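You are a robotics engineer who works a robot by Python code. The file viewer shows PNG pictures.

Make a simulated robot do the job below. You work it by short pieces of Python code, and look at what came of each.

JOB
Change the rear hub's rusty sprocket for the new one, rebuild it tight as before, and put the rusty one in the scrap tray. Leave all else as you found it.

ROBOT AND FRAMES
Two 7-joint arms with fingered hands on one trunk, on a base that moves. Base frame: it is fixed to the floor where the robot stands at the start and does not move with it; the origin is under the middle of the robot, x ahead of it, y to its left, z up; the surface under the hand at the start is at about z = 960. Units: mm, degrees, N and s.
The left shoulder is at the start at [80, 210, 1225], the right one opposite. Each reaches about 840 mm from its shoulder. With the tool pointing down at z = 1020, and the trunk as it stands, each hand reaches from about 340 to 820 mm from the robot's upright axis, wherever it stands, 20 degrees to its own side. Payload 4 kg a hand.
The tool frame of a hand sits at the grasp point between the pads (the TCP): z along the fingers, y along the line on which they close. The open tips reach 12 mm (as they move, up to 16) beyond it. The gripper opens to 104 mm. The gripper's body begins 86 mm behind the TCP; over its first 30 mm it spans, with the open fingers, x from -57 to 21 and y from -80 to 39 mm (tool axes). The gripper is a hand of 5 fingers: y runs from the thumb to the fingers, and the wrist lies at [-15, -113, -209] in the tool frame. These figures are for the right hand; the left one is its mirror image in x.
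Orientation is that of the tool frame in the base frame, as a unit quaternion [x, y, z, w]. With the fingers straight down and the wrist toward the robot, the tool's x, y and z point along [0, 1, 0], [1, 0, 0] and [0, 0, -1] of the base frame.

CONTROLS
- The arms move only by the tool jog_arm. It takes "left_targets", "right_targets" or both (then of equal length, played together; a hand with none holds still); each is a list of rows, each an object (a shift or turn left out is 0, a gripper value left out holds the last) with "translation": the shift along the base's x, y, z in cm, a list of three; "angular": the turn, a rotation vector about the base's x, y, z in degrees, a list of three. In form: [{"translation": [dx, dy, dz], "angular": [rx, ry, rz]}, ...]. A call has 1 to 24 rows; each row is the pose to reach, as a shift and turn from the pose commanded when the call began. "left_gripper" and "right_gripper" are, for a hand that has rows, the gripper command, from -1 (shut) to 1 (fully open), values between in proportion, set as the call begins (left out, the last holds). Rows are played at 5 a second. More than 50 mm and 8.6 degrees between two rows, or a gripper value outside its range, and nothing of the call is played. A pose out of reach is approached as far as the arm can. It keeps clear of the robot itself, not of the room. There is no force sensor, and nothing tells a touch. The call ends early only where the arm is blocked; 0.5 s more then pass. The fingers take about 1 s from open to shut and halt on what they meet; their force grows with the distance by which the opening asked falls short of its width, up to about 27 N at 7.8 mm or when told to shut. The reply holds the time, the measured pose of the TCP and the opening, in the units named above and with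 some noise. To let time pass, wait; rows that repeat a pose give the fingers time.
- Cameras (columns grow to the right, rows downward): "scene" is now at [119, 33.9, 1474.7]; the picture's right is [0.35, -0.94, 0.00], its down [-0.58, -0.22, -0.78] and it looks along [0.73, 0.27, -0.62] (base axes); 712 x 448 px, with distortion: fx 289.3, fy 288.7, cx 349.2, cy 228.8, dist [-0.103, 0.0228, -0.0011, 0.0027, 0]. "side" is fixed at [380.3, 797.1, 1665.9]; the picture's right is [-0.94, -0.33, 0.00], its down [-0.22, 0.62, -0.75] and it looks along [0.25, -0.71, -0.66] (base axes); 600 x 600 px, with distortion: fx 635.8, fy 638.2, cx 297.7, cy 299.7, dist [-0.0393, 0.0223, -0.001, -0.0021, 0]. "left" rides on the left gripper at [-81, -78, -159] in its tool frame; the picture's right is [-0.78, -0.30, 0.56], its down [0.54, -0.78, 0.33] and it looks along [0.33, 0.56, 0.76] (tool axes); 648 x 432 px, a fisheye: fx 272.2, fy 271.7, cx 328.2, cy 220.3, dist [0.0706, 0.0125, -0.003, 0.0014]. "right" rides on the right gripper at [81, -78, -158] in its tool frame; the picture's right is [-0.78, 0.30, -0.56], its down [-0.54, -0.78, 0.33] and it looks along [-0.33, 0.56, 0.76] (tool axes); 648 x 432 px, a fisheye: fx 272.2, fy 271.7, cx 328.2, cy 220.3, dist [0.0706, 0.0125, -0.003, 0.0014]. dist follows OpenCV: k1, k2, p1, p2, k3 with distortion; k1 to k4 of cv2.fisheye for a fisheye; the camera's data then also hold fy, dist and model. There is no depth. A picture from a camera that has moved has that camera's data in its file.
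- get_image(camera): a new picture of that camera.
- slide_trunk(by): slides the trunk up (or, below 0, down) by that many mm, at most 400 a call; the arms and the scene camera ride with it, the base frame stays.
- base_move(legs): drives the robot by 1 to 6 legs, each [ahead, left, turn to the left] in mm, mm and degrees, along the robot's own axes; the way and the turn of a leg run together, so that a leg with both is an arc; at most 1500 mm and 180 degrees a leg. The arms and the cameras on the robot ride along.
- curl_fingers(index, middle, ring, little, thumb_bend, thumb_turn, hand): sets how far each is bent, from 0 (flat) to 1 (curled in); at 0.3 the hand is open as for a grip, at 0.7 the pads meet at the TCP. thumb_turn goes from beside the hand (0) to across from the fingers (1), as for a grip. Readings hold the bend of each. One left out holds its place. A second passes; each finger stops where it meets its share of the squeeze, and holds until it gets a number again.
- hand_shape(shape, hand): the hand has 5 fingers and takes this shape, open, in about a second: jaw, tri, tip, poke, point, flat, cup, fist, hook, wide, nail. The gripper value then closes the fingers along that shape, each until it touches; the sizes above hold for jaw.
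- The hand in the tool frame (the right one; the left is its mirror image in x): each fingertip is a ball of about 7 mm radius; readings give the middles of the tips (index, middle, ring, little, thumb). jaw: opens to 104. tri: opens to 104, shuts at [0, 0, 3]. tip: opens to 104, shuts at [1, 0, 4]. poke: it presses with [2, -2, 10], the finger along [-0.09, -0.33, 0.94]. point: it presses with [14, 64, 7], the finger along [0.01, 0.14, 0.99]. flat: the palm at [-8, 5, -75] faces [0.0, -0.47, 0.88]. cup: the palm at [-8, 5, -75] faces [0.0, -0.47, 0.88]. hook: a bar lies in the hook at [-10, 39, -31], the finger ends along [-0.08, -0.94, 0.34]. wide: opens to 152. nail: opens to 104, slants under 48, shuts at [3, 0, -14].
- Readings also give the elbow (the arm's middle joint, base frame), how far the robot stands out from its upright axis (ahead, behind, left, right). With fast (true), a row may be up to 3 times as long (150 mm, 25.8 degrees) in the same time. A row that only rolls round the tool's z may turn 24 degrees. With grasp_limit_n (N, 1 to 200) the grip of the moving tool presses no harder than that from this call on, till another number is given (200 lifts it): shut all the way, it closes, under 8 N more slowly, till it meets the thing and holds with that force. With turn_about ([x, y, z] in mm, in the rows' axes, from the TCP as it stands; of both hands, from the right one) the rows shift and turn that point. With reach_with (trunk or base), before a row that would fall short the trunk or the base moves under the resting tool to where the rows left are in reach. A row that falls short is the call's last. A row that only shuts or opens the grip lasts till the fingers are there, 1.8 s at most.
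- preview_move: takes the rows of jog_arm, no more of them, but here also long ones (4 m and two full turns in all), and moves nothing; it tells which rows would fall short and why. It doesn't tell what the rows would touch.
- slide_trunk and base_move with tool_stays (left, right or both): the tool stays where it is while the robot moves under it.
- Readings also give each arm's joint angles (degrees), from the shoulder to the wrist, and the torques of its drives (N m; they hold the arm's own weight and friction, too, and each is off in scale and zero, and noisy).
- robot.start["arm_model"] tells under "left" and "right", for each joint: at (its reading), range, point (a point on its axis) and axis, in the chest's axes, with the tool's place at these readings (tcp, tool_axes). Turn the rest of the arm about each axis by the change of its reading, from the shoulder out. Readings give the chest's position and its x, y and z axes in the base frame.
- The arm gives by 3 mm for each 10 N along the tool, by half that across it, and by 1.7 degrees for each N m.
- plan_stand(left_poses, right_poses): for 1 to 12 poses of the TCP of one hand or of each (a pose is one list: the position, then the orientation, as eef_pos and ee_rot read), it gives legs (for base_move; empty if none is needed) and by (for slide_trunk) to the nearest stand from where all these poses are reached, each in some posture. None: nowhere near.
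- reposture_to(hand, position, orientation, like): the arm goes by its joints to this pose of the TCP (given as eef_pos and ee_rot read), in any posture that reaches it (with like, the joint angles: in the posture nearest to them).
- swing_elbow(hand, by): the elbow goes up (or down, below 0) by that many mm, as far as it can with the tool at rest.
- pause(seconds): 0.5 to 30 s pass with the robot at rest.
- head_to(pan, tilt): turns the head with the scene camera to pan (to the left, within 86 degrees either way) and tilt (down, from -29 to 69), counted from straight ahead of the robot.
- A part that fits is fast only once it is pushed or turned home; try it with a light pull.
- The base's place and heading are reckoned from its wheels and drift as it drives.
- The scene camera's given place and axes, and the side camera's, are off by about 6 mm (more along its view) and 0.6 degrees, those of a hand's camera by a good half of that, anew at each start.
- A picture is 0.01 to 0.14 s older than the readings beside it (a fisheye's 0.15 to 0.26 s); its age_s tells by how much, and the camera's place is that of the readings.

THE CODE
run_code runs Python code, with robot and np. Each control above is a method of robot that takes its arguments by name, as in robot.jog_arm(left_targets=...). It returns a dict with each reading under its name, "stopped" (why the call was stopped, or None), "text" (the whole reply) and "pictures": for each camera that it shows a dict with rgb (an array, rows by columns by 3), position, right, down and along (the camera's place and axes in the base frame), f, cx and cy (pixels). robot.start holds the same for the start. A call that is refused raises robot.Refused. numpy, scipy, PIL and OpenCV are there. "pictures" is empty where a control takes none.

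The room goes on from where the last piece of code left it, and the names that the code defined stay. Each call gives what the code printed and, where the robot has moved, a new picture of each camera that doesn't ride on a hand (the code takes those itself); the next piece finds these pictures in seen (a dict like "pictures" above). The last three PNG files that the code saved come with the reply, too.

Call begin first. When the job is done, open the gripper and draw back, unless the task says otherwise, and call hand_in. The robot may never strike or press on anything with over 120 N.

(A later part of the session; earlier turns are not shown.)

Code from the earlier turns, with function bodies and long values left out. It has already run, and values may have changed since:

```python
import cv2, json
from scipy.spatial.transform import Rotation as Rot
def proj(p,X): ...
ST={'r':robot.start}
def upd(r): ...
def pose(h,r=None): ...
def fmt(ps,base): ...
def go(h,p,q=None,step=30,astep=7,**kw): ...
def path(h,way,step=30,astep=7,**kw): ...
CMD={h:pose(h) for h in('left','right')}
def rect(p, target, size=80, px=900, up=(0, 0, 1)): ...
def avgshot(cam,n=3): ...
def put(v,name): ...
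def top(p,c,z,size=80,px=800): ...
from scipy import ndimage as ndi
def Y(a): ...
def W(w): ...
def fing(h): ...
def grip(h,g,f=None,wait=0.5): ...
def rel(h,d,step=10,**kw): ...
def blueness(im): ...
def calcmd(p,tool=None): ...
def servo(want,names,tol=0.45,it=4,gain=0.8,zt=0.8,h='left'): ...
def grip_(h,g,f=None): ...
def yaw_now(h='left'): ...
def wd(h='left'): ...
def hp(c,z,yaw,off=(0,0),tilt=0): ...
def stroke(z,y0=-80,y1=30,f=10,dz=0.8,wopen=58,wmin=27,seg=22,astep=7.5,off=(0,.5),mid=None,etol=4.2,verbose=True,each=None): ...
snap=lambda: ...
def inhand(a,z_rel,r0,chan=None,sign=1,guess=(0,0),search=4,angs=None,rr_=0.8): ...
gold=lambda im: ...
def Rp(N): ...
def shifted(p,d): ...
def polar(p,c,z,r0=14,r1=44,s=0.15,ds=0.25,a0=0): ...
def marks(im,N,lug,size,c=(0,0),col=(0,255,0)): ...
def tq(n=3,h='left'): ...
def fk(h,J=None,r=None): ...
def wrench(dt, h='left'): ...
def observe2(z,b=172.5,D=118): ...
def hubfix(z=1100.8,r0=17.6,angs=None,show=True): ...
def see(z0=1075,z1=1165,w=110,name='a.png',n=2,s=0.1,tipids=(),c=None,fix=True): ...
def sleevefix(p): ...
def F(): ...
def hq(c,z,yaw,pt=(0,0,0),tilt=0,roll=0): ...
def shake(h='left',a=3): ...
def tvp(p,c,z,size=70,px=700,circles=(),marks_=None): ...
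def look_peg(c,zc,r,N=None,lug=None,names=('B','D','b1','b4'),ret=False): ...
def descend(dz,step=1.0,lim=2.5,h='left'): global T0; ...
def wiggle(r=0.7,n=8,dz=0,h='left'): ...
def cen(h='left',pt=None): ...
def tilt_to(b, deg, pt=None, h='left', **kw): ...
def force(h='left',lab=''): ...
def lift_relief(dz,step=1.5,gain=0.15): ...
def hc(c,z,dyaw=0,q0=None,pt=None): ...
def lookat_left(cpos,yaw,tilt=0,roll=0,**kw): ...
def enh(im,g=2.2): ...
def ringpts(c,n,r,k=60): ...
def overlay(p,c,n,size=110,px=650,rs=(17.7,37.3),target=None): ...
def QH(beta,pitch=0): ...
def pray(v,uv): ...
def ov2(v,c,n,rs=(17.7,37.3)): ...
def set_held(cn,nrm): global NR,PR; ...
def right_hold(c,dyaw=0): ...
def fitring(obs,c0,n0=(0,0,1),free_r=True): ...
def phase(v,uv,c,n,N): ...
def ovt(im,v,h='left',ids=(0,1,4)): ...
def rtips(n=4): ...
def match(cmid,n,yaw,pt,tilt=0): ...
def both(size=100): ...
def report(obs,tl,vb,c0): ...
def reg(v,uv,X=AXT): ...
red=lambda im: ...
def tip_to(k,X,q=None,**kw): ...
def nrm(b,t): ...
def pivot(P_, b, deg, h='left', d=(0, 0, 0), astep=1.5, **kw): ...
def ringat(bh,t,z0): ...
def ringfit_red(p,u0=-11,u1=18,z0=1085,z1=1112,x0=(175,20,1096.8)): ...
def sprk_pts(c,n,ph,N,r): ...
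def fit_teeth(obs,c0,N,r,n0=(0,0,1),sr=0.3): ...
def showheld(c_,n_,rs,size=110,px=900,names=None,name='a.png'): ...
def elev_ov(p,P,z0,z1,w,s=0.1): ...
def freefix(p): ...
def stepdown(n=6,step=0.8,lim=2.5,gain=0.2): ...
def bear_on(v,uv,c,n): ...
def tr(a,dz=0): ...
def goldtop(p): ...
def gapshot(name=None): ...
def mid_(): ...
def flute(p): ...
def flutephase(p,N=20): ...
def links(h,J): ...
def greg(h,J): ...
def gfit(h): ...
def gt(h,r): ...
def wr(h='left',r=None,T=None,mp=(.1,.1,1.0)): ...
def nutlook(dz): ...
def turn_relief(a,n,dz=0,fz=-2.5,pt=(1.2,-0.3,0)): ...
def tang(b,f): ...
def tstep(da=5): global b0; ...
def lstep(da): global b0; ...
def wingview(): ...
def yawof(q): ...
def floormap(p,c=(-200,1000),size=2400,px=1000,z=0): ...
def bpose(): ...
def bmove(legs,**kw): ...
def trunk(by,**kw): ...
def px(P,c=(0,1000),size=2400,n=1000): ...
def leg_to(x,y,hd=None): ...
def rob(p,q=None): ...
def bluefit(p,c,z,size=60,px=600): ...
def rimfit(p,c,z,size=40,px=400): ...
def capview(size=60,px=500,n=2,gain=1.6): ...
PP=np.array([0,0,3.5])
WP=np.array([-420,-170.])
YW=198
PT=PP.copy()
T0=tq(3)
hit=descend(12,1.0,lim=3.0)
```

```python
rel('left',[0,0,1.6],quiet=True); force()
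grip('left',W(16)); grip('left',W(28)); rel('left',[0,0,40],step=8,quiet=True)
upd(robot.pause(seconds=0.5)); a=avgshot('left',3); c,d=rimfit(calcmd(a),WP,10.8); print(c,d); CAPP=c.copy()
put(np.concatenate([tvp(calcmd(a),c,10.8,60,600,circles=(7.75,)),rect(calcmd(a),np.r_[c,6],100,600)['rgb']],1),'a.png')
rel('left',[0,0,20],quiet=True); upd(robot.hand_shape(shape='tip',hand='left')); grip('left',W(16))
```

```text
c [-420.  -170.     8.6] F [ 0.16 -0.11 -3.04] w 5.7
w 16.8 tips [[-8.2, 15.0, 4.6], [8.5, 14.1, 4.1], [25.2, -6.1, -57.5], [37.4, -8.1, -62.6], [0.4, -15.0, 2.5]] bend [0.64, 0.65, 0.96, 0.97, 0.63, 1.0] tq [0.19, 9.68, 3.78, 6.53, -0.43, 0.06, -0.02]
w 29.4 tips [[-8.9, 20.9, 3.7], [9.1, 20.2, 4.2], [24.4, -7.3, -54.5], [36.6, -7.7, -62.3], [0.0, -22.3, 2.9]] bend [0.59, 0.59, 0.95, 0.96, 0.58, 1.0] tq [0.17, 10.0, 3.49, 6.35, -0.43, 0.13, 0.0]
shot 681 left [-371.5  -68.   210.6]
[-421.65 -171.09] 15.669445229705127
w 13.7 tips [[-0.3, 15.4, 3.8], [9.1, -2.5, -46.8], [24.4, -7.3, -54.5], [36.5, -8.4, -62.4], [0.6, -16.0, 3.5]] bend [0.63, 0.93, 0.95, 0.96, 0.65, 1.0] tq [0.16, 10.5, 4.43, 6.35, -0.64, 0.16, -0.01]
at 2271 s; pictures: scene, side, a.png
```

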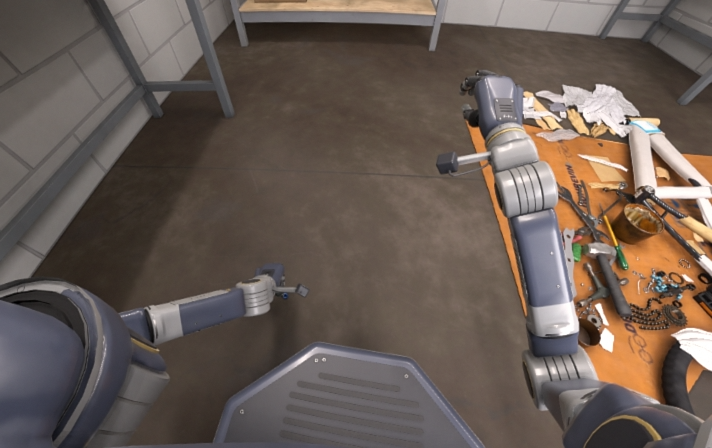

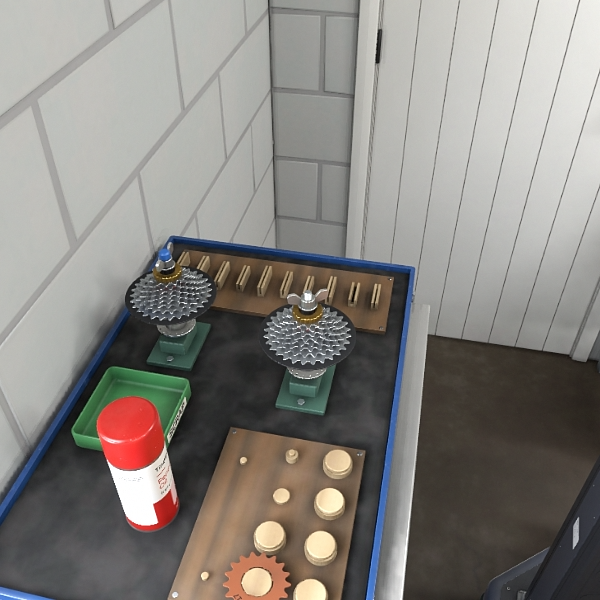

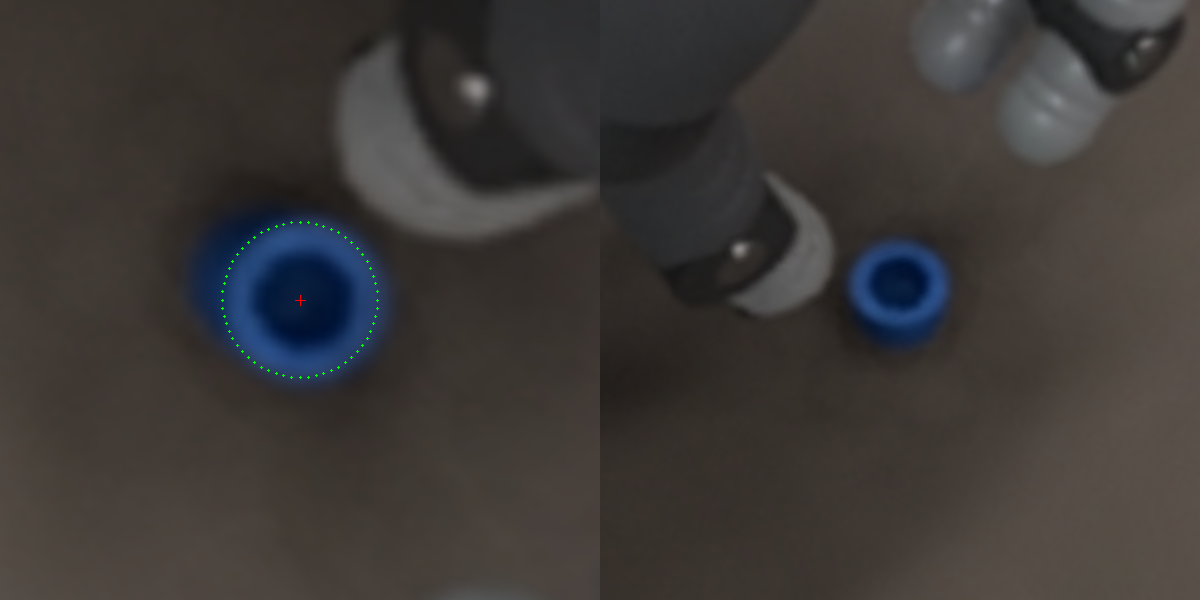

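```python
XD=Y(YW).apply([1,0,0])[:2]; YD=Y(YW).apply([0,1,0])[:2]
def probe(n,step=0.7,lim=3.0):
    global T0
    T0=tq(2)
    for k in range(n):
        rel('left',[0,0,-step],quiet=True); upd(robot.pause(seconds=0.5)); f=wrench(np.array(ST['r']['left_joint torques'])-T0)
        print('  pp z %.1f'%cen()[2],'true %.1f'%(pose('left')[0]+pose('left')[1].apply(PT))[2],f[:3])
        if f[2]<-lim: return True
    return False
RP,RM=48,-38
c=CAPP-30*XD
path('left',[hq(c,60,YW,PP),hq(c,50,YW,PP,roll=RP),hq(c,15,YW,PP,roll=RP)],step=10,astep=6)
print(probe(14)); ZP=cen()[2]
a=avgshot('left',2); put(np.clip(rect(calcmd(a),np.r_[c,6],90,700)['rgb']*1.6,0,255).astype(np.uint8),'a.png')
rel('left',[0,0,30],quiet=True)
```

```text
left t 2274.4 pos [-430.4 -140.4   16.1] err [ 1.32 -0.32 -1.24] aerr [-0.12  0.15  0.19] w 13.7 J [3.6, 29.4, -92.7, 34.2, -8.1, -78.8, 78.0] stopped None
  pp z 14.3 true 11.8 [ 0.17 -0.08 -0.14]
  pp z 13.6 true 11.9 [ 0.03  0.2  -0.19]
  pp z 12.9 true 11.9 [ 0.34  0.3  -0.28]
  pp z 12.2 true 11.2 [ 0.5   0.3  -0.13]
  pp z 11.5 true 10.6 [ 0.37  0.44 -0.62]
  pp z 10.8 true 10.1 [ 0.43  0.58 -0.29]
  pp z 10.1 true 9.6 [ 0.3   0.08 -0.08]
  pp z 9.4 true 9.4 [ 0.39  0.2  -0.36]
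  pp z 8.7 true 8.3 [ 1.11 -0.18 -3.18]
True
shot 682 left [-412.6   47.9   55.7]
at 2285 s; pictures: scene, side, a.png
```

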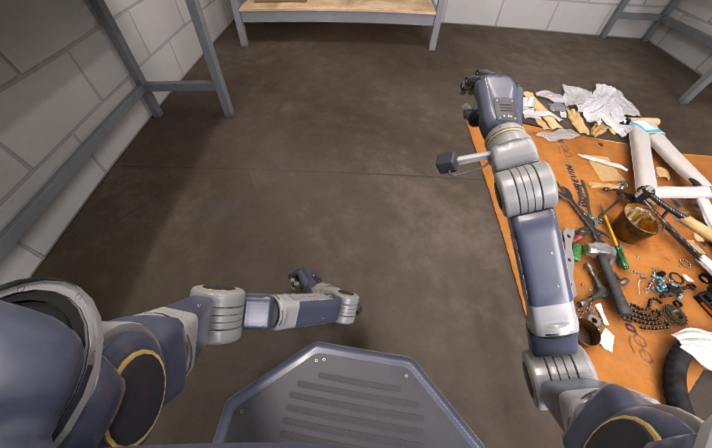

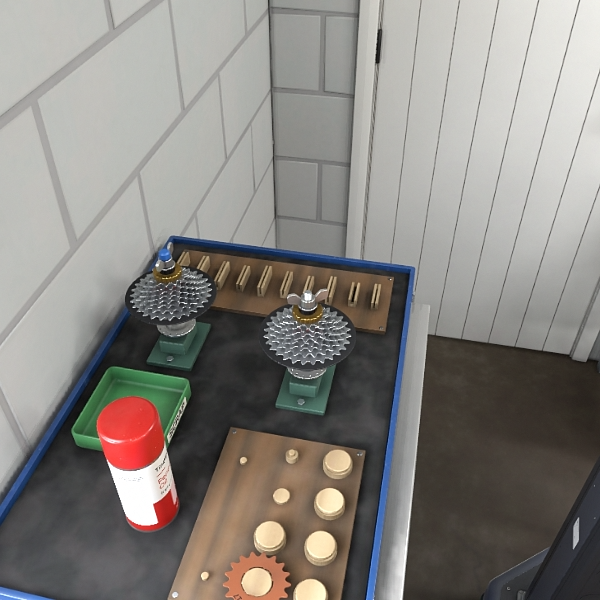

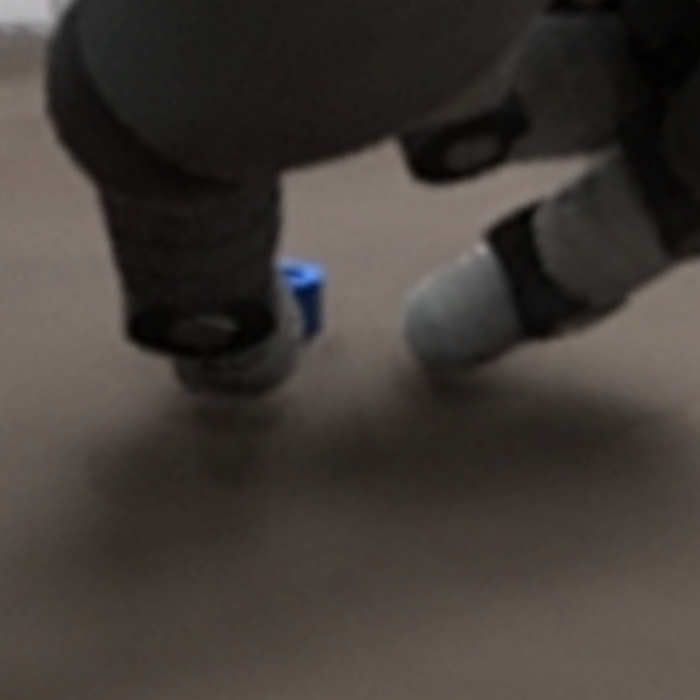

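```python
c=CAPP+30*XD
path('left',[hq(CAPP,55,YW,PP,roll=20),hq(c,55,YW,PP,roll=RM),hq(c,14,YW,PP,roll=RM)],step=10,astep=6)
print(probe(14)); ZM=cen()[2]
a=avgshot('left',2); put(np.clip(rect(calcmd(a),np.r_[c,6],110,700,up=np.r_[YD,0])['rgb']*1.6,0,255).astype(np.uint8),'a.png'); print(rimfit(calcmd(a),CAPP,10.8))
rel('left',[0,0,25],quiet=True)
```

```text
left t 2289.6 pos [-411.7 -200.5   14.6] err [ 0.01  1.17 -2.16] aerr [ 0.17  0.13 -0.06] w 13.3 J [82.6, 38.9, -128.0, 44.5, -1.5, 26.3, 92.6] stopped None
  pp z 13.3 true 12.0 [ 0.66 -0.53 -0.54]
  pp z 12.6 true 11.1 [-0.69 -0.02  0.37]
  pp z 11.9 true 11.5 [-0.46 -0.59 -0.27]
  pp z 11.2 true 8.8 [ 0.19  0.04 -0.41]
  pp z 10.5 true 8.9 [-0.55  0.08  0.14]
  pp z 9.8 true 8.8 [-0.69 -1.2  -3.62]
True
shot 683 left [-326.1 -209.9  186.9]
(array([-423.42, -170.61]), np.float64(15.935334787885095))
at 2297 s; pictures: scene, side, a.png
```

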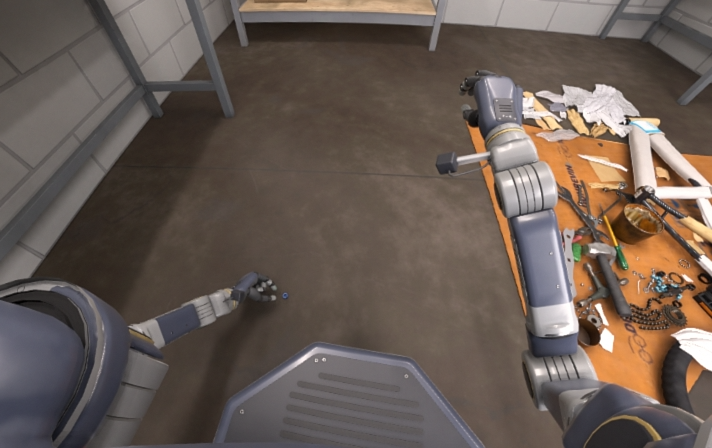

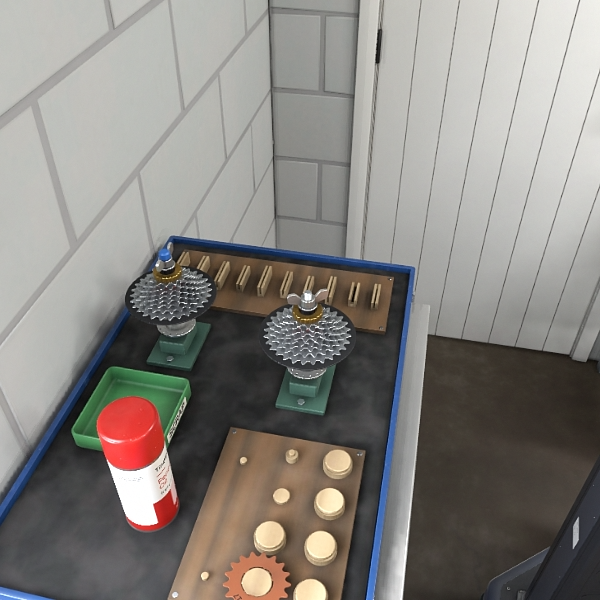

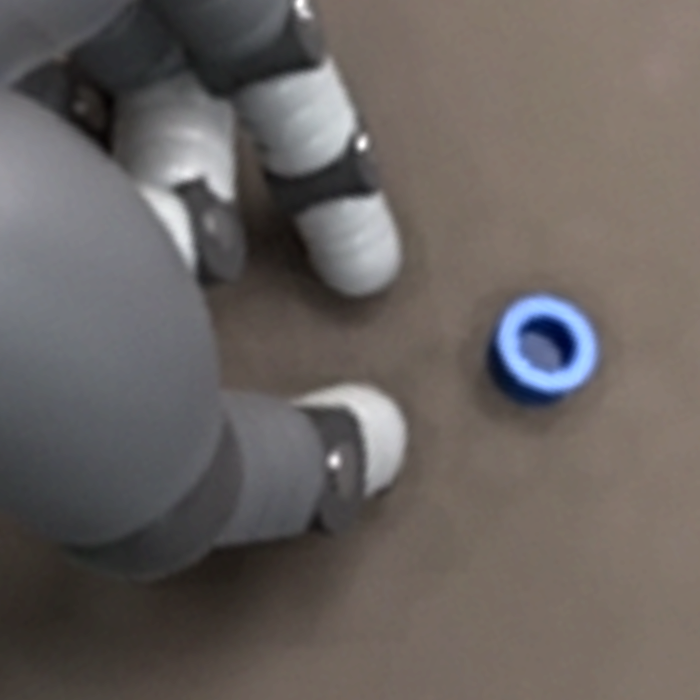

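```python
def overview(c,size=70,px=700,z=9,gain=1.5,n=2):
    a=avgshot('left',n); pa=calcmd(a); v=rect(pa,np.r_[c[:2],z],size,px,up=np.r_[YD,0]); im=np.clip(v['rgb']*gain,0,255).astype(np.uint8)
    uv=proj(v,[cen()+np.r_[YD,0]*s for s in (-25,25,0)]); cv2.line(im,tuple(uv[0].round().astype(int)),tuple(uv[1].round().astype(int)),(255,0,0),1); cv2.drawMarker(im,tuple(uv[2].round().astype(int)),(255,0,0),0,12,1)
    return im,pa
grip_('left',W(26)); c=np.array([-423.4,-170.6])
path('left',[hq(c,36,YW,PP,roll=RM),hq(c,24,YW,PP,roll=RM)],step=6,quiet=True); upd(robot.pause(seconds=0.5))
im,pa=overview(c); c,d=rimfit(pa,c,12.3); print(c,d)
go('left',*hq(c,12,YW,PP,roll=RM),step=3,quiet=True); upd(robot.pause(seconds=0.5)); im2,pa=overview(c); c,d=rimfit(pa,c,12.3); print(c,d,cen(),(c-cen()[:2])@XD,(c-cen()[:2])@YD); fing('left')
put(np.concatenate([im,im2],1),'a.png')
```

```text
shot 684 left [-338.5 -181.4  200.9]
[-421.83 -171.48] 15.612054510814785
shot 685 left [-337.2 -181.9  189. ]
[-421.31 -170.44] 15.530285475778669 [-421.83 -171.48   12.  ] -0.8232200988935042 -0.8168545886044196
w 25.3 tips [[-0.3, 20.0, 3.9], [8.5, -3.4, -47.4], [24.4, -7.3, -54.5], [35.6, -8.0, -60.8], [-0.6, -20.8, 2.8]] bend [0.6, 0.93, 0.95, 0.96, 0.61, 1.0] tq [0.13, 11.87, 3.45, 5.53, 0.35, 0.99, -0.02]
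at 2303 s; pictures: scene, side, a.png
```

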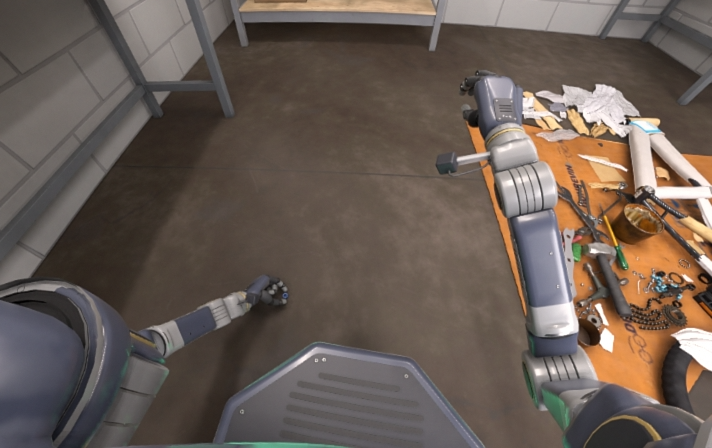

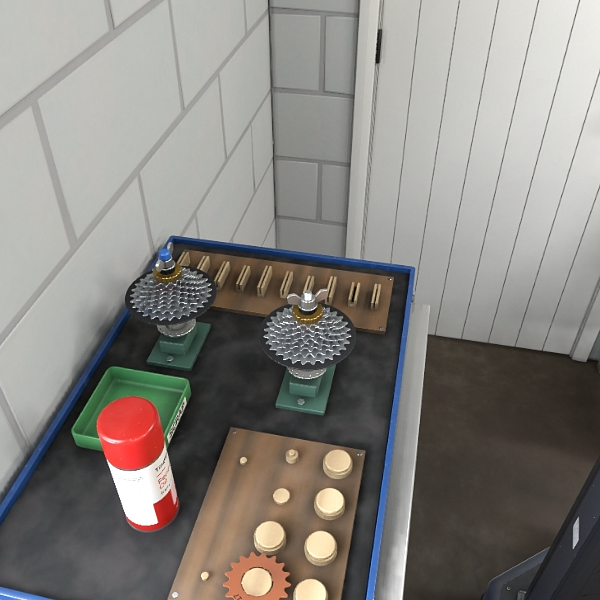

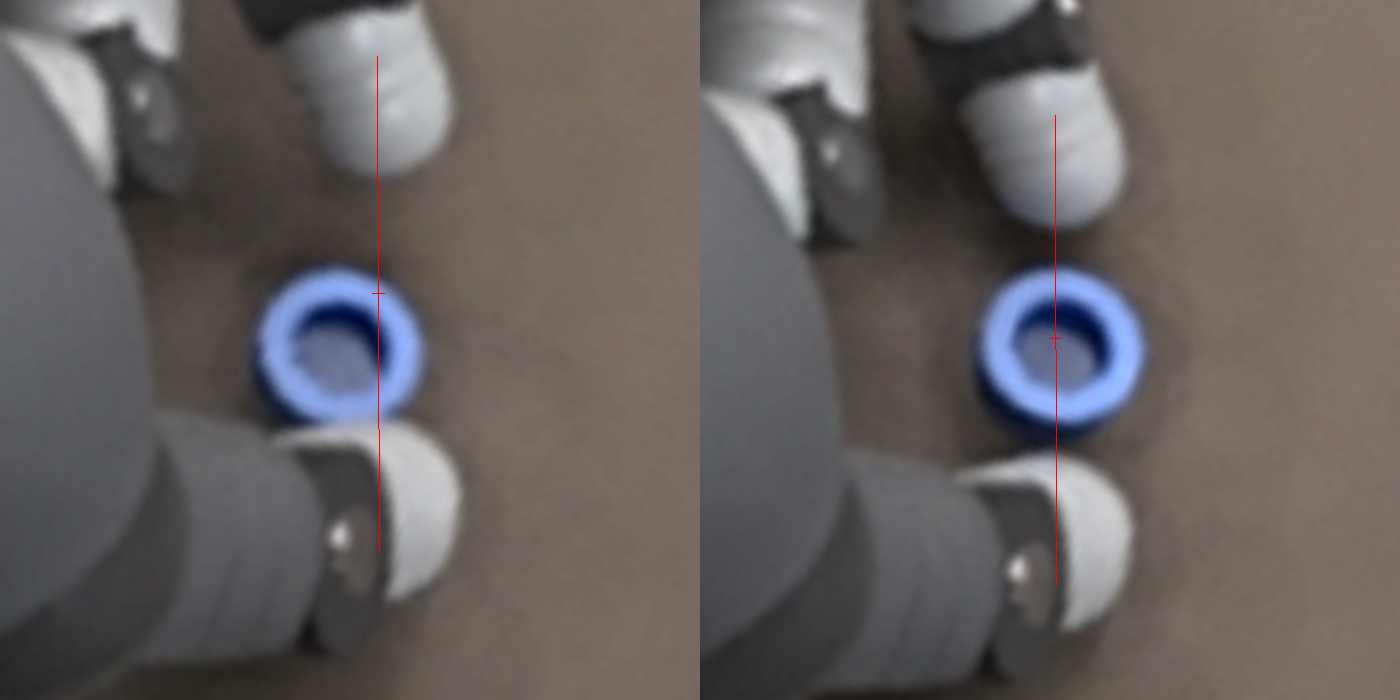

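```python
rel('left',np.r_[-0.6*XD-0.5*YD,0],quiet=True)
print(probe(3,0.6,lim=2.0)); 
if wrench(np.array(ST['r']['left_joint torques'])-T0)[2]<-2: rel('left',[0,0,0.6],quiet=True)
im0,pa=overview(c,50,500); print(rimfit(pa,c,12.3),cen())
grip('left',-1,2.5); im1,pa=overview(c,50,500,n=1)
rel('left',[0,0,3],step=1.5,quiet=True); im2,pa=overview(c,50,500,z=12,n=1); fing('left')
put(np.concatenate([im0,im1,im2],1),'a.png')
```

```text
pp z 11.4 true 11.0 [-0.41  0.18  0.28]
  pp z 10.8 true 11.6 [-0.06  0.04  0.21]
  pp z 10.2 true 10.0 [ 0.52  0.73 -0.62]
False
shot 686 left [-337.  -181.8  188.5]
(array([-420.75, -169.65]), np.float64(15.510186316813273)) [-421.54 -170.75   10.2 ]
w 11.2 tips [[-0.7, 13.2, 4.2], [9.2, -2.8, -51.1], [24.6, -5.7, -59.6], [36.7, -7.3, -65.3], [-0.4, -14.6, 3.5]] bend [0.64, 0.96, 0.98, 0.99, 0.65, 1.0] tq [0.05, 11.28, 3.16, 5.07, 0.26, 0.96, -0.1]
shot 687 left [-337.  -182.   188.4]
shot 688 left [-337.1 -182.9  190.3]
w 11.1 tips [[-0.7, 13.2, 4.2], [8.8, -3.0, -52.2], [24.6, -5.7, -59.6], [37.0, -7.2, -66.0], [-0.4, -14.6, 3.5]] bend [0.64, 0.96, 0.98, 0.99, 0.65, 1.0] tq [0.26, 12.02, 3.22, 5.42, 0.32, 0.83, 0.0]
at 2310 s; pictures: scene, side, a.png
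```

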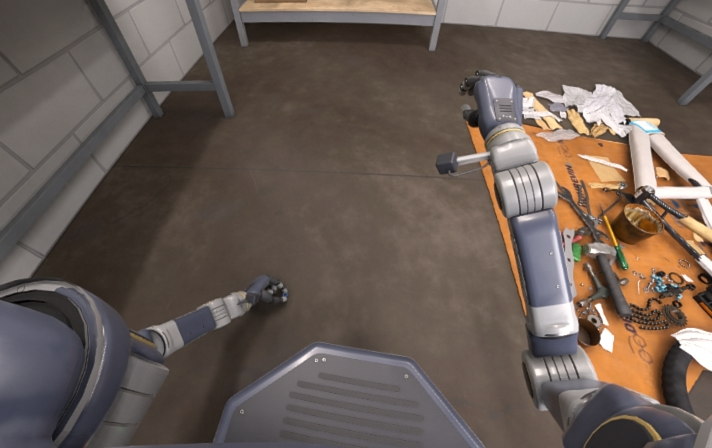

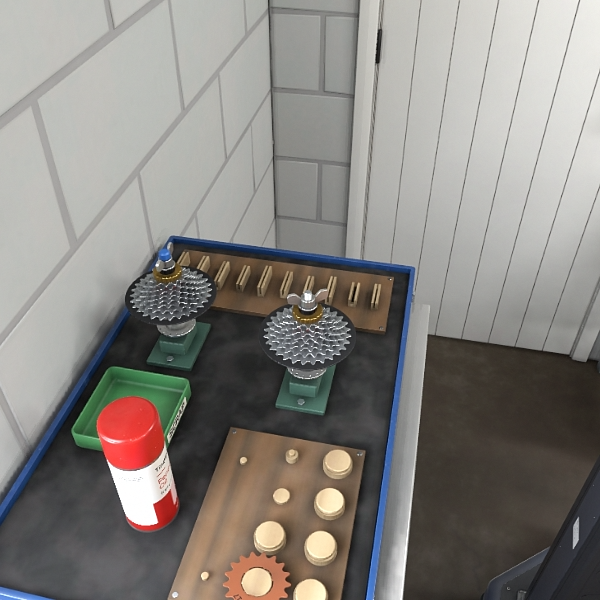

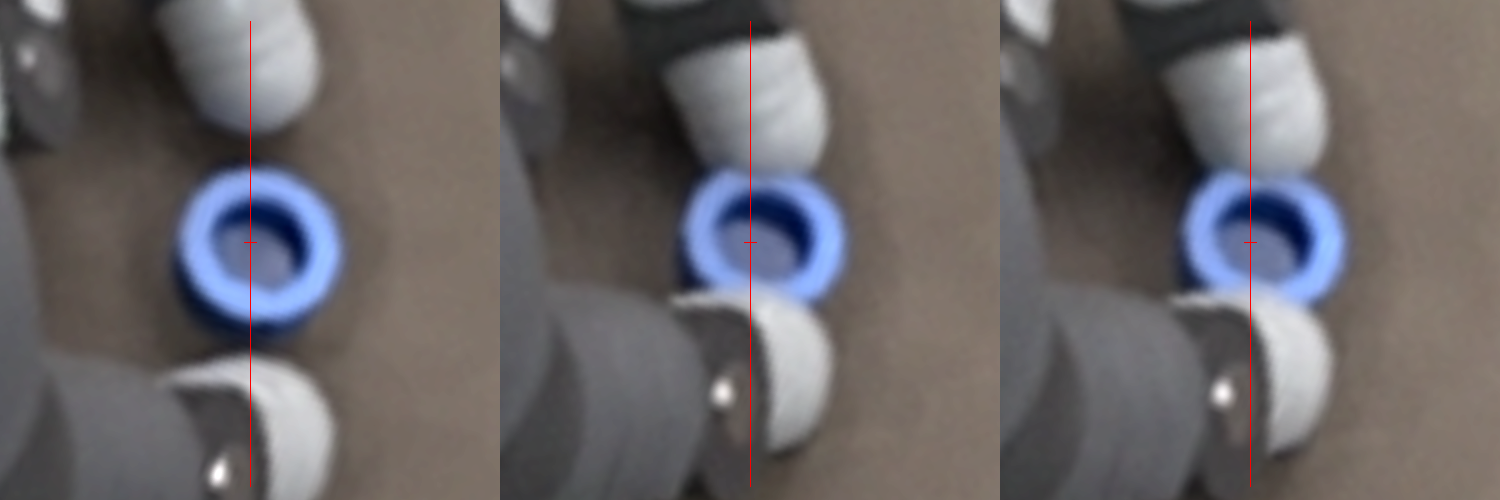

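```python
def sideview(size=60,px=500,gain=1.7,n=1):
    a=avgshot('left',n); return np.clip(rect(calcmd(a),cen(),size,px)['rgb']*gain,0,255).astype(np.uint8)
c=cen()[:2]
path('left',[hq(c,24,YW,PP,roll=RM)],step=4,quiet=True); im0=sideview()
path('left',[hq(c,24,YW,PP,roll=r_) for r_ in np.linspace(RM,RP,16)[1:]]+[hq(c,14,YW,PP,roll=RP)],step=4,astep=6.5,quiet=True); im1=sideview(); fing('left')
go('left',*hq(c,10.6,YW,PP,roll=RP),step=2,quiet=True); upd(robot.pause(seconds=0.5)); im2=sideview(n=2); fing('left')
put(np.concatenate([im0,im1,im2],1),'a.png')
```

```text
shot 689 left [-336.6 -179.5  202. ]
shot 690 left [-403.    20.2   62.2]
w 11.1 tips [[-0.7, 13.2, 4.2], [8.8, -3.0, -52.2], [24.6, -5.7, -59.6], [37.0, -7.2, -66.0], [-0.4, -14.6, 3.5]] bend [0.64, 0.96, 0.98, 0.99, 0.65, 1.0] tq [0.43, 11.51, 1.36, 4.96, -1.0, -0.71, 0.09]
shot 691 left [-401.3   20.6   59. ]
w 11.1 tips [[-0.7, 13.2, 4.2], [8.8, -3.0, -52.2], [24.6, -5.7, -59.6], [37.0, -7.2, -66.0], [-0.4, -14.6, 3.5]] bend [0.64, 0.96, 0.98, 0.99, 0.65, 1.0] tq [0.02, 11.61, 1.45, 5.11, -0.92, -0.79, 0.04]
at 2316 s; pictures: scene, side, a.png
```

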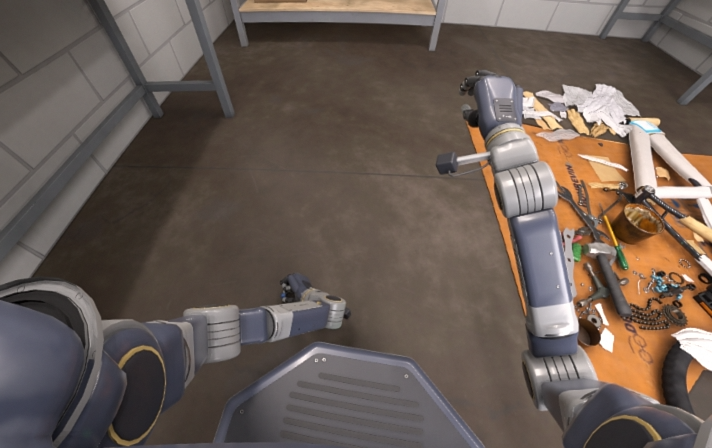

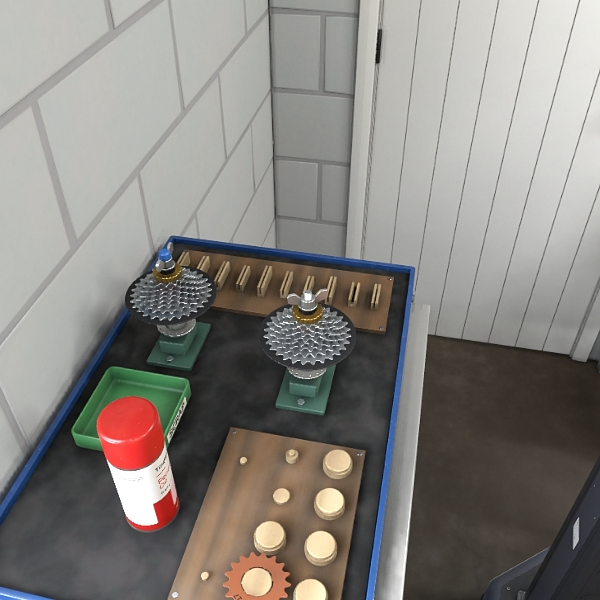

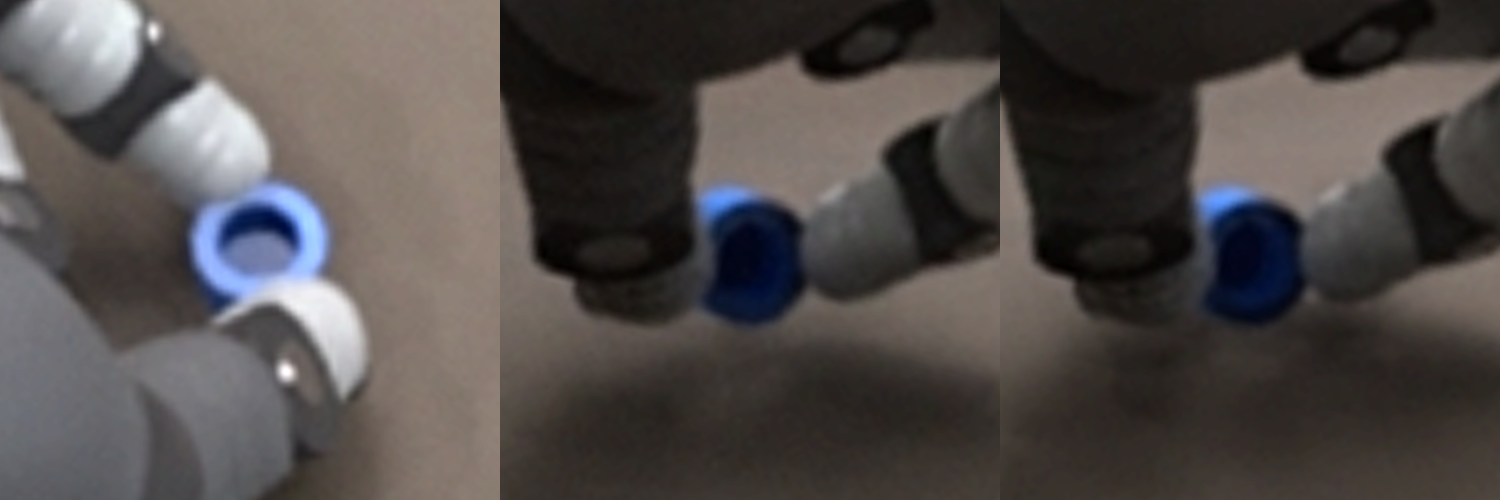

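```python
hit=probe(4,0.5,lim=1.2); print(hit)
im0=sideview()
grip('left',W(19)); im1=sideview(); upd(robot.pause(seconds=1.5)); im2=sideview(n=2)
put(np.concatenate([im0,im1,im2],1),'a.png')
```

```text
pp z 10.1 true 9.5 [ 0.22 -0.08  0.01]
  pp z 9.6 true 9.2 [-0.33  0.55 -0.78]
  pp z 9.1 true 9.1 [ 0.61  0.07 -1.97]
True
shot 692 left [-401.1   19.9   58.3]
w 18.8 tips [[-0.3, 16.5, 3.4], [7.7, -4.0, -48.0], [25.1, -6.7, -55.9], [36.0, -7.9, -61.4], [-0.4, -17.3, 3.4]] bend [0.62, 0.93, 0.95, 0.97, 0.63, 1.0] tq [0.24, 11.76, 1.48, 4.77, -0.92, -0.8, 0.01]
shot 693 left [-401.1   19.8   58.1]
shot 694 left [-401.1   19.8   58.1]
at 2323 s; pictures: scene, side, a.png
```

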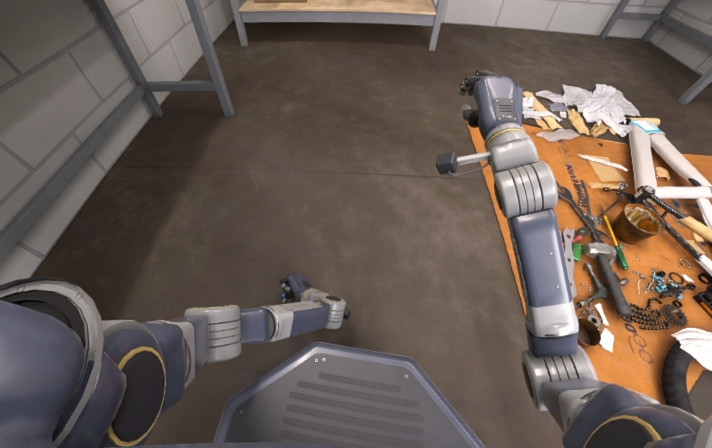

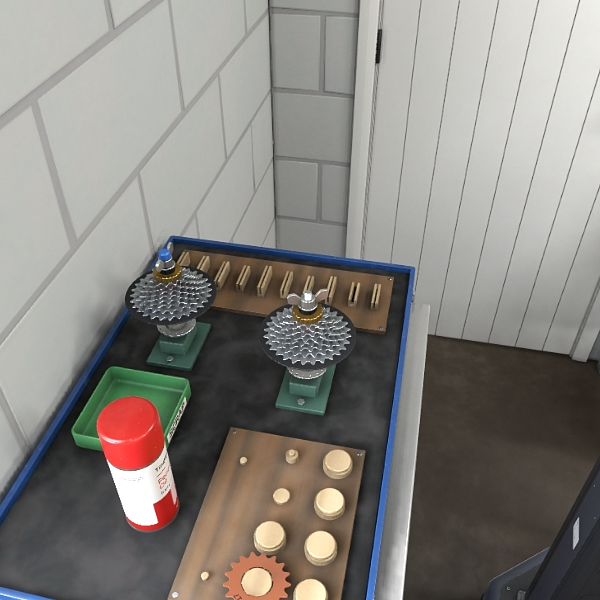

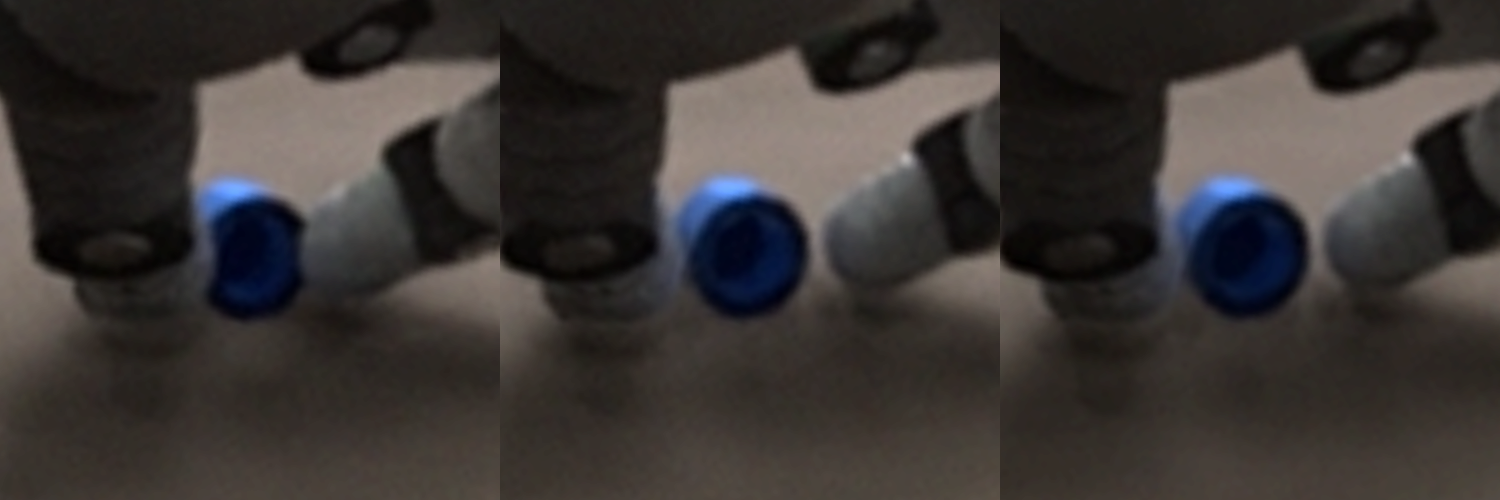

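```python
rel('left',[0,0,1.5],quiet=True); grip_('left',W(27)); c=cen()[:2]
path('left',[hq(c,34,YW,PP,roll=RP)]+[hq(c,34,YW,PP,roll=r_) for r_ in np.linspace(RP,RM,16)[1:]]+[hq(c+3*XD,24,YW,PP,roll=RM)],step=5,astep=6.5,quiet=True); upd(robot.pause(seconds=0.5))
def sidefit(pa,c):
    im=top(pa,c,9.2,40,400).astype(float); m=ndi.gaussian_filter(im[...,2]-im[...,0],1.5); t=m>0.3*np.percentile(m,97)
    t=ndi.binary_fill_holes(t); lab,n=ndi.label(t); k=1+np.argmax(ndi.sum(t,lab,range(1,n+1))); v,u=np.nonzero(lab==k)
    P=np.c_[c[0]-(v-199.5)*.1,c[1]-(u-199.5)*.1]-cen()[:2]; x=P@XD; y=P@YD
    return np.round([np.percentile(x,1),np.percentile(x,99),np.percentile(y,.5),np.percentile(y,99.5)],1)
im,pa=overview(c); print(sidefit(pa,c)); put(im,'a.png')
```

```text
shot 695 left [-335.2 -182.6  202.3]
[-3.5  8.2 -7.9  8.6]
at 2331 s; pictures: scene, side, a.png
```

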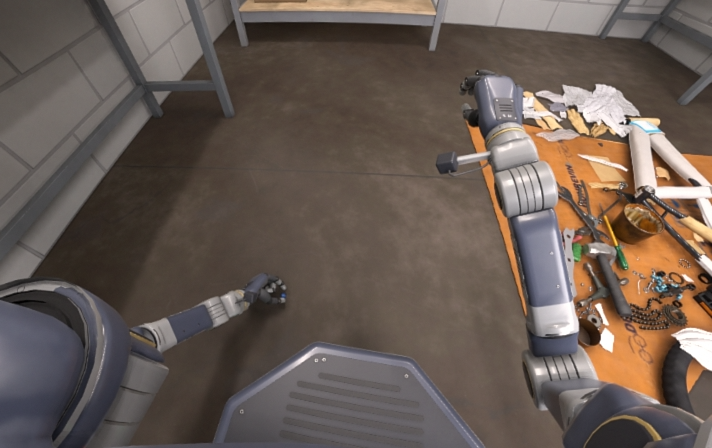

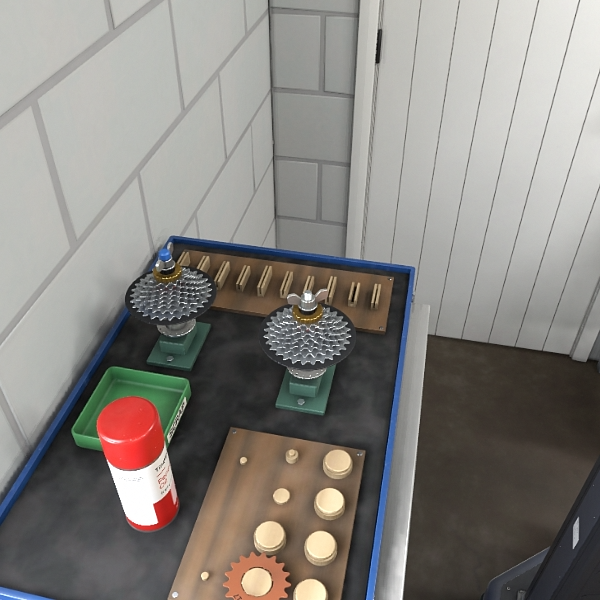

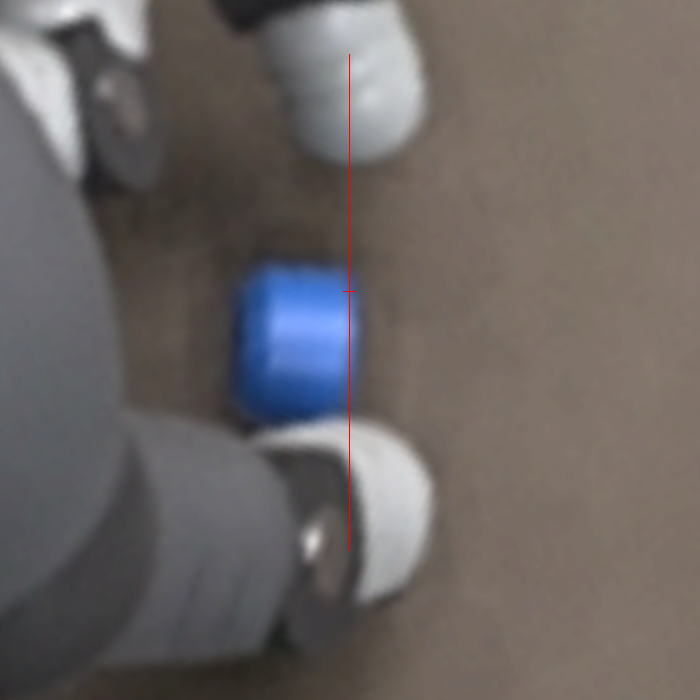

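```python
c=cen()[:2]+3.0*XD+0.5*YD
path('left',[hq(c,22,YW,PP,roll=RM),hq(c,12,YW,PP,roll=RM)],step=3,quiet=True); upd(robot.pause(seconds=0.5))
print(probe(3,0.6,lim=2.0))
im,pa=overview(c,50,600); print(sidefit(pa,c)); put(im,'a.png')
```

```text
pp z 11.4 true 10.4 [-0.67  0.    0.24]
  pp z 10.8 true 10.4 [-0.47 -0.04 -0.08]
  pp z 10.2 true 10.0 [-0.34 -0.26 -0.96]
False
shot 696 left [-334.1 -187.4  186.4]
[-7.7  3.9 -8.9  7.9]
at 2336 s; pictures: scene, side, a.png
```

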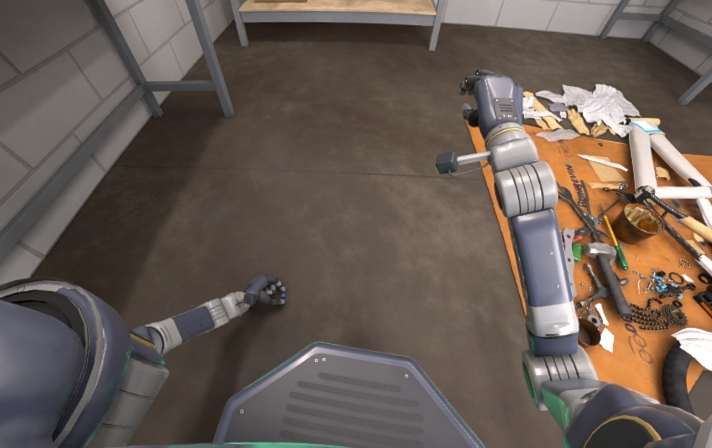

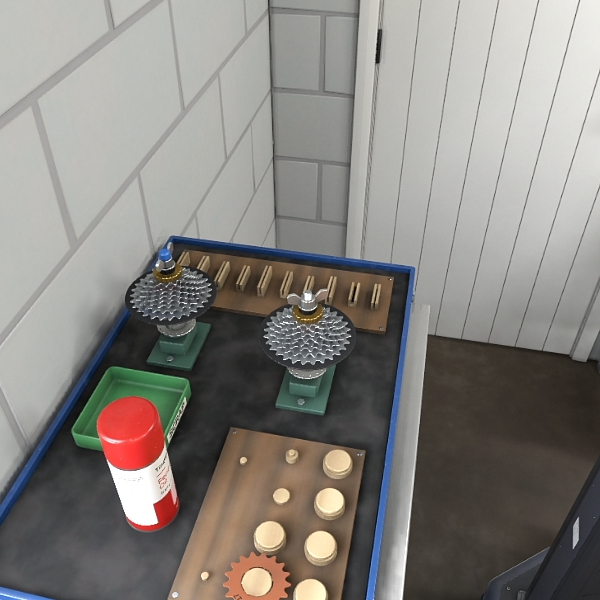

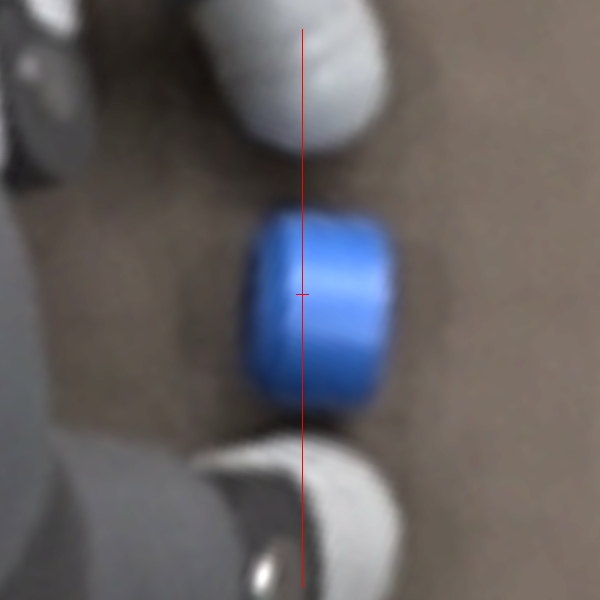

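```python
rel('left',np.r_[-0.6*XD,0],quiet=True); grip('left',-1,2.5); im1,pa=overview(c,50,500,n=1)
rel('left',[0,0,4],step=1.5,quiet=True); im2,pa=overview(c,50,500,z=13,n=1); fing('left')
rel('left',[0,0,9],step=3,quiet=True); im3,pa=overview(c,50,500,z=22,n=1); fing('left')
put(np.concatenate([im1,im2,im3],1),'a.png')
```

```text
w 8.2 tips [[-1.4, 11.3, 4.8], [7.3, -2.7, -52.1], [24.6, -7.1, -58.1], [35.8, -8.5, -65.3], [0.0, -14.8, 3.1]] bend [0.65, 0.96, 0.98, 0.98, 0.66, 1.0] tq [0.06, 11.17, 2.88, 4.54, 0.21, 0.8, -0.12]
shot 697 left [-335.2 -185.9  188.5]
shot 698 left [-335.  -185.6  192.4]
w 8.1 tips [[-1.0, 12.1, 3.7], [7.3, -2.7, -52.1], [24.6, -7.1, -58.1], [35.8, -8.5, -65.3], [0.0, -14.8, 3.1]] bend [0.65, 0.96, 0.98, 0.98, 0.66, 1.0] tq [0.25, 12.21, 3.23, 4.84, 0.32, 0.99, 0.0]
shot 699 left [-334.9 -185.1  200.2]
w 8.1 tips [[-1.0, 12.1, 3.7], [7.3, -2.7, -52.1], [24.6, -7.1, -58.1], [35.8, -8.5, -65.3], [0.0, -14.8, 3.1]] bend [0.65, 0.96, 0.98, 0.98, 0.66, 1.0] tq [0.22, 12.07, 3.67, 5.12, 0.29, 1.09, -0.04]
at 2341 s; pictures: scene, side, a.png
```

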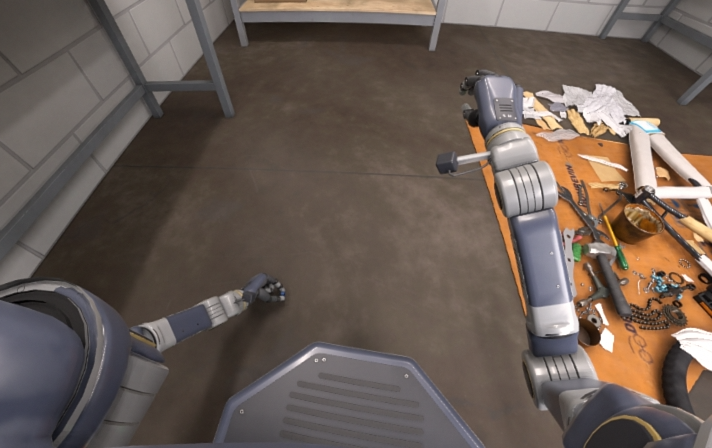

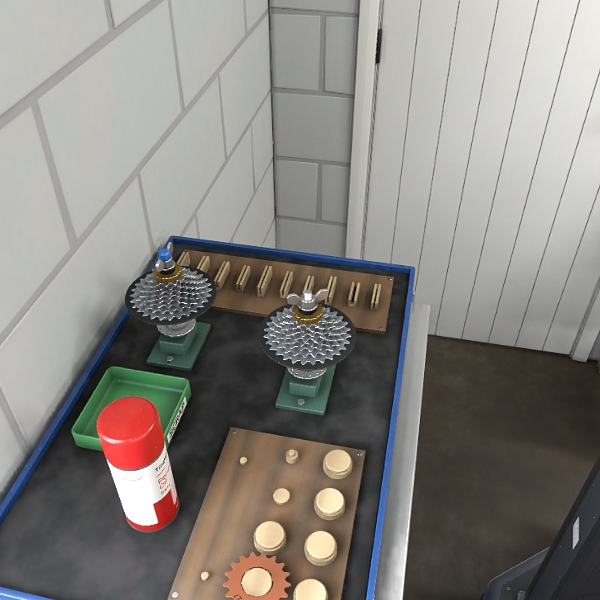

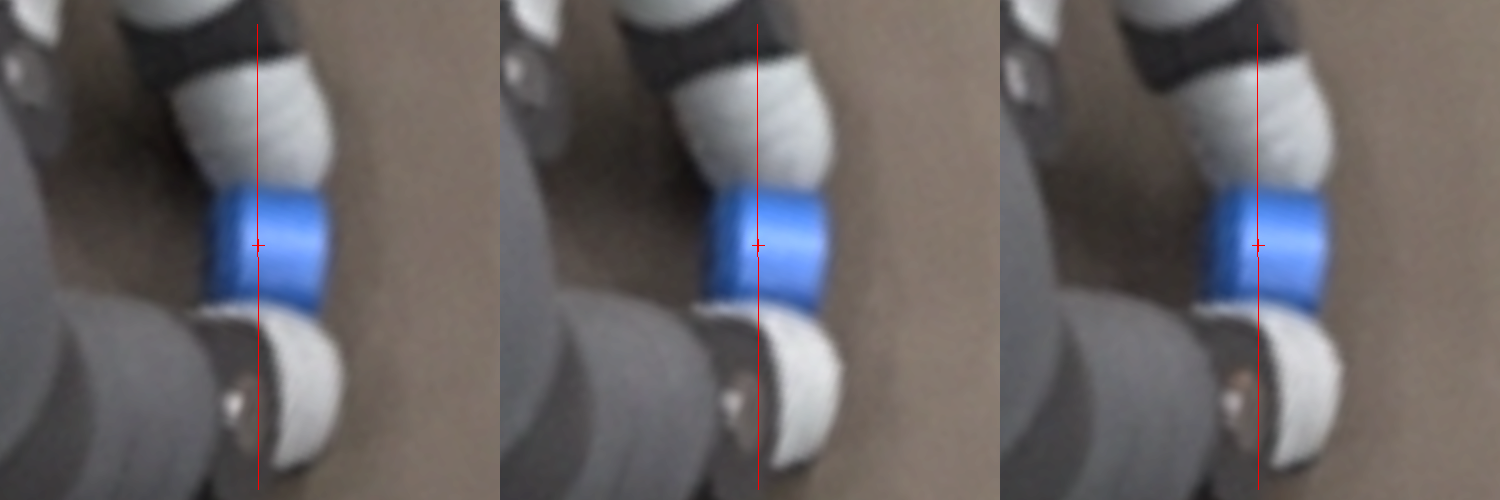

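```python
c=cen()[:2]
path('left',[hq(c,24,YW,PP,roll=r_) for r_ in np.linspace(RM,49,16)[1:]]+[hq(c,11,YW,PP,roll=49)],step=4,astep=6.5,quiet=True); im0=sideview(); fing('left')
hit=probe(6,0.5,lim=1.2); print(hit); im1=sideview(n=2)
put(np.concatenate([im0,im1],1),'a.png')
```

```text
shot 700 left [-400.2   16.6   54.8]
w 9.2 tips [[-1.3, 10.9, 4.4], [7.3, -2.7, -52.1], [24.8, -6.7, -60.0], [36.3, -7.3, -66.0], [0.0, -14.8, 3.1]] bend [0.65, 0.96, 0.98, 0.99, 0.65, 1.0] tq [-0.16, 12.32, 1.76, 4.77, -0.86, -0.69, 0.14]
  pp z 10.5 true 9.0 [0.11 0.04 0.12]
  pp z 10.0 true 10.1 [ 0.34  0.26 -0.21]
  pp z 9.5 true 8.7 [ 0.15  0.56 -0.7 ]
  pp z 9.0 true 8.4 [ 0.73  0.65 -1.92]
True
shot 701 left [-401.5   15.7   53.8]
at 2350 s; pictures: scene, side, a.png
```

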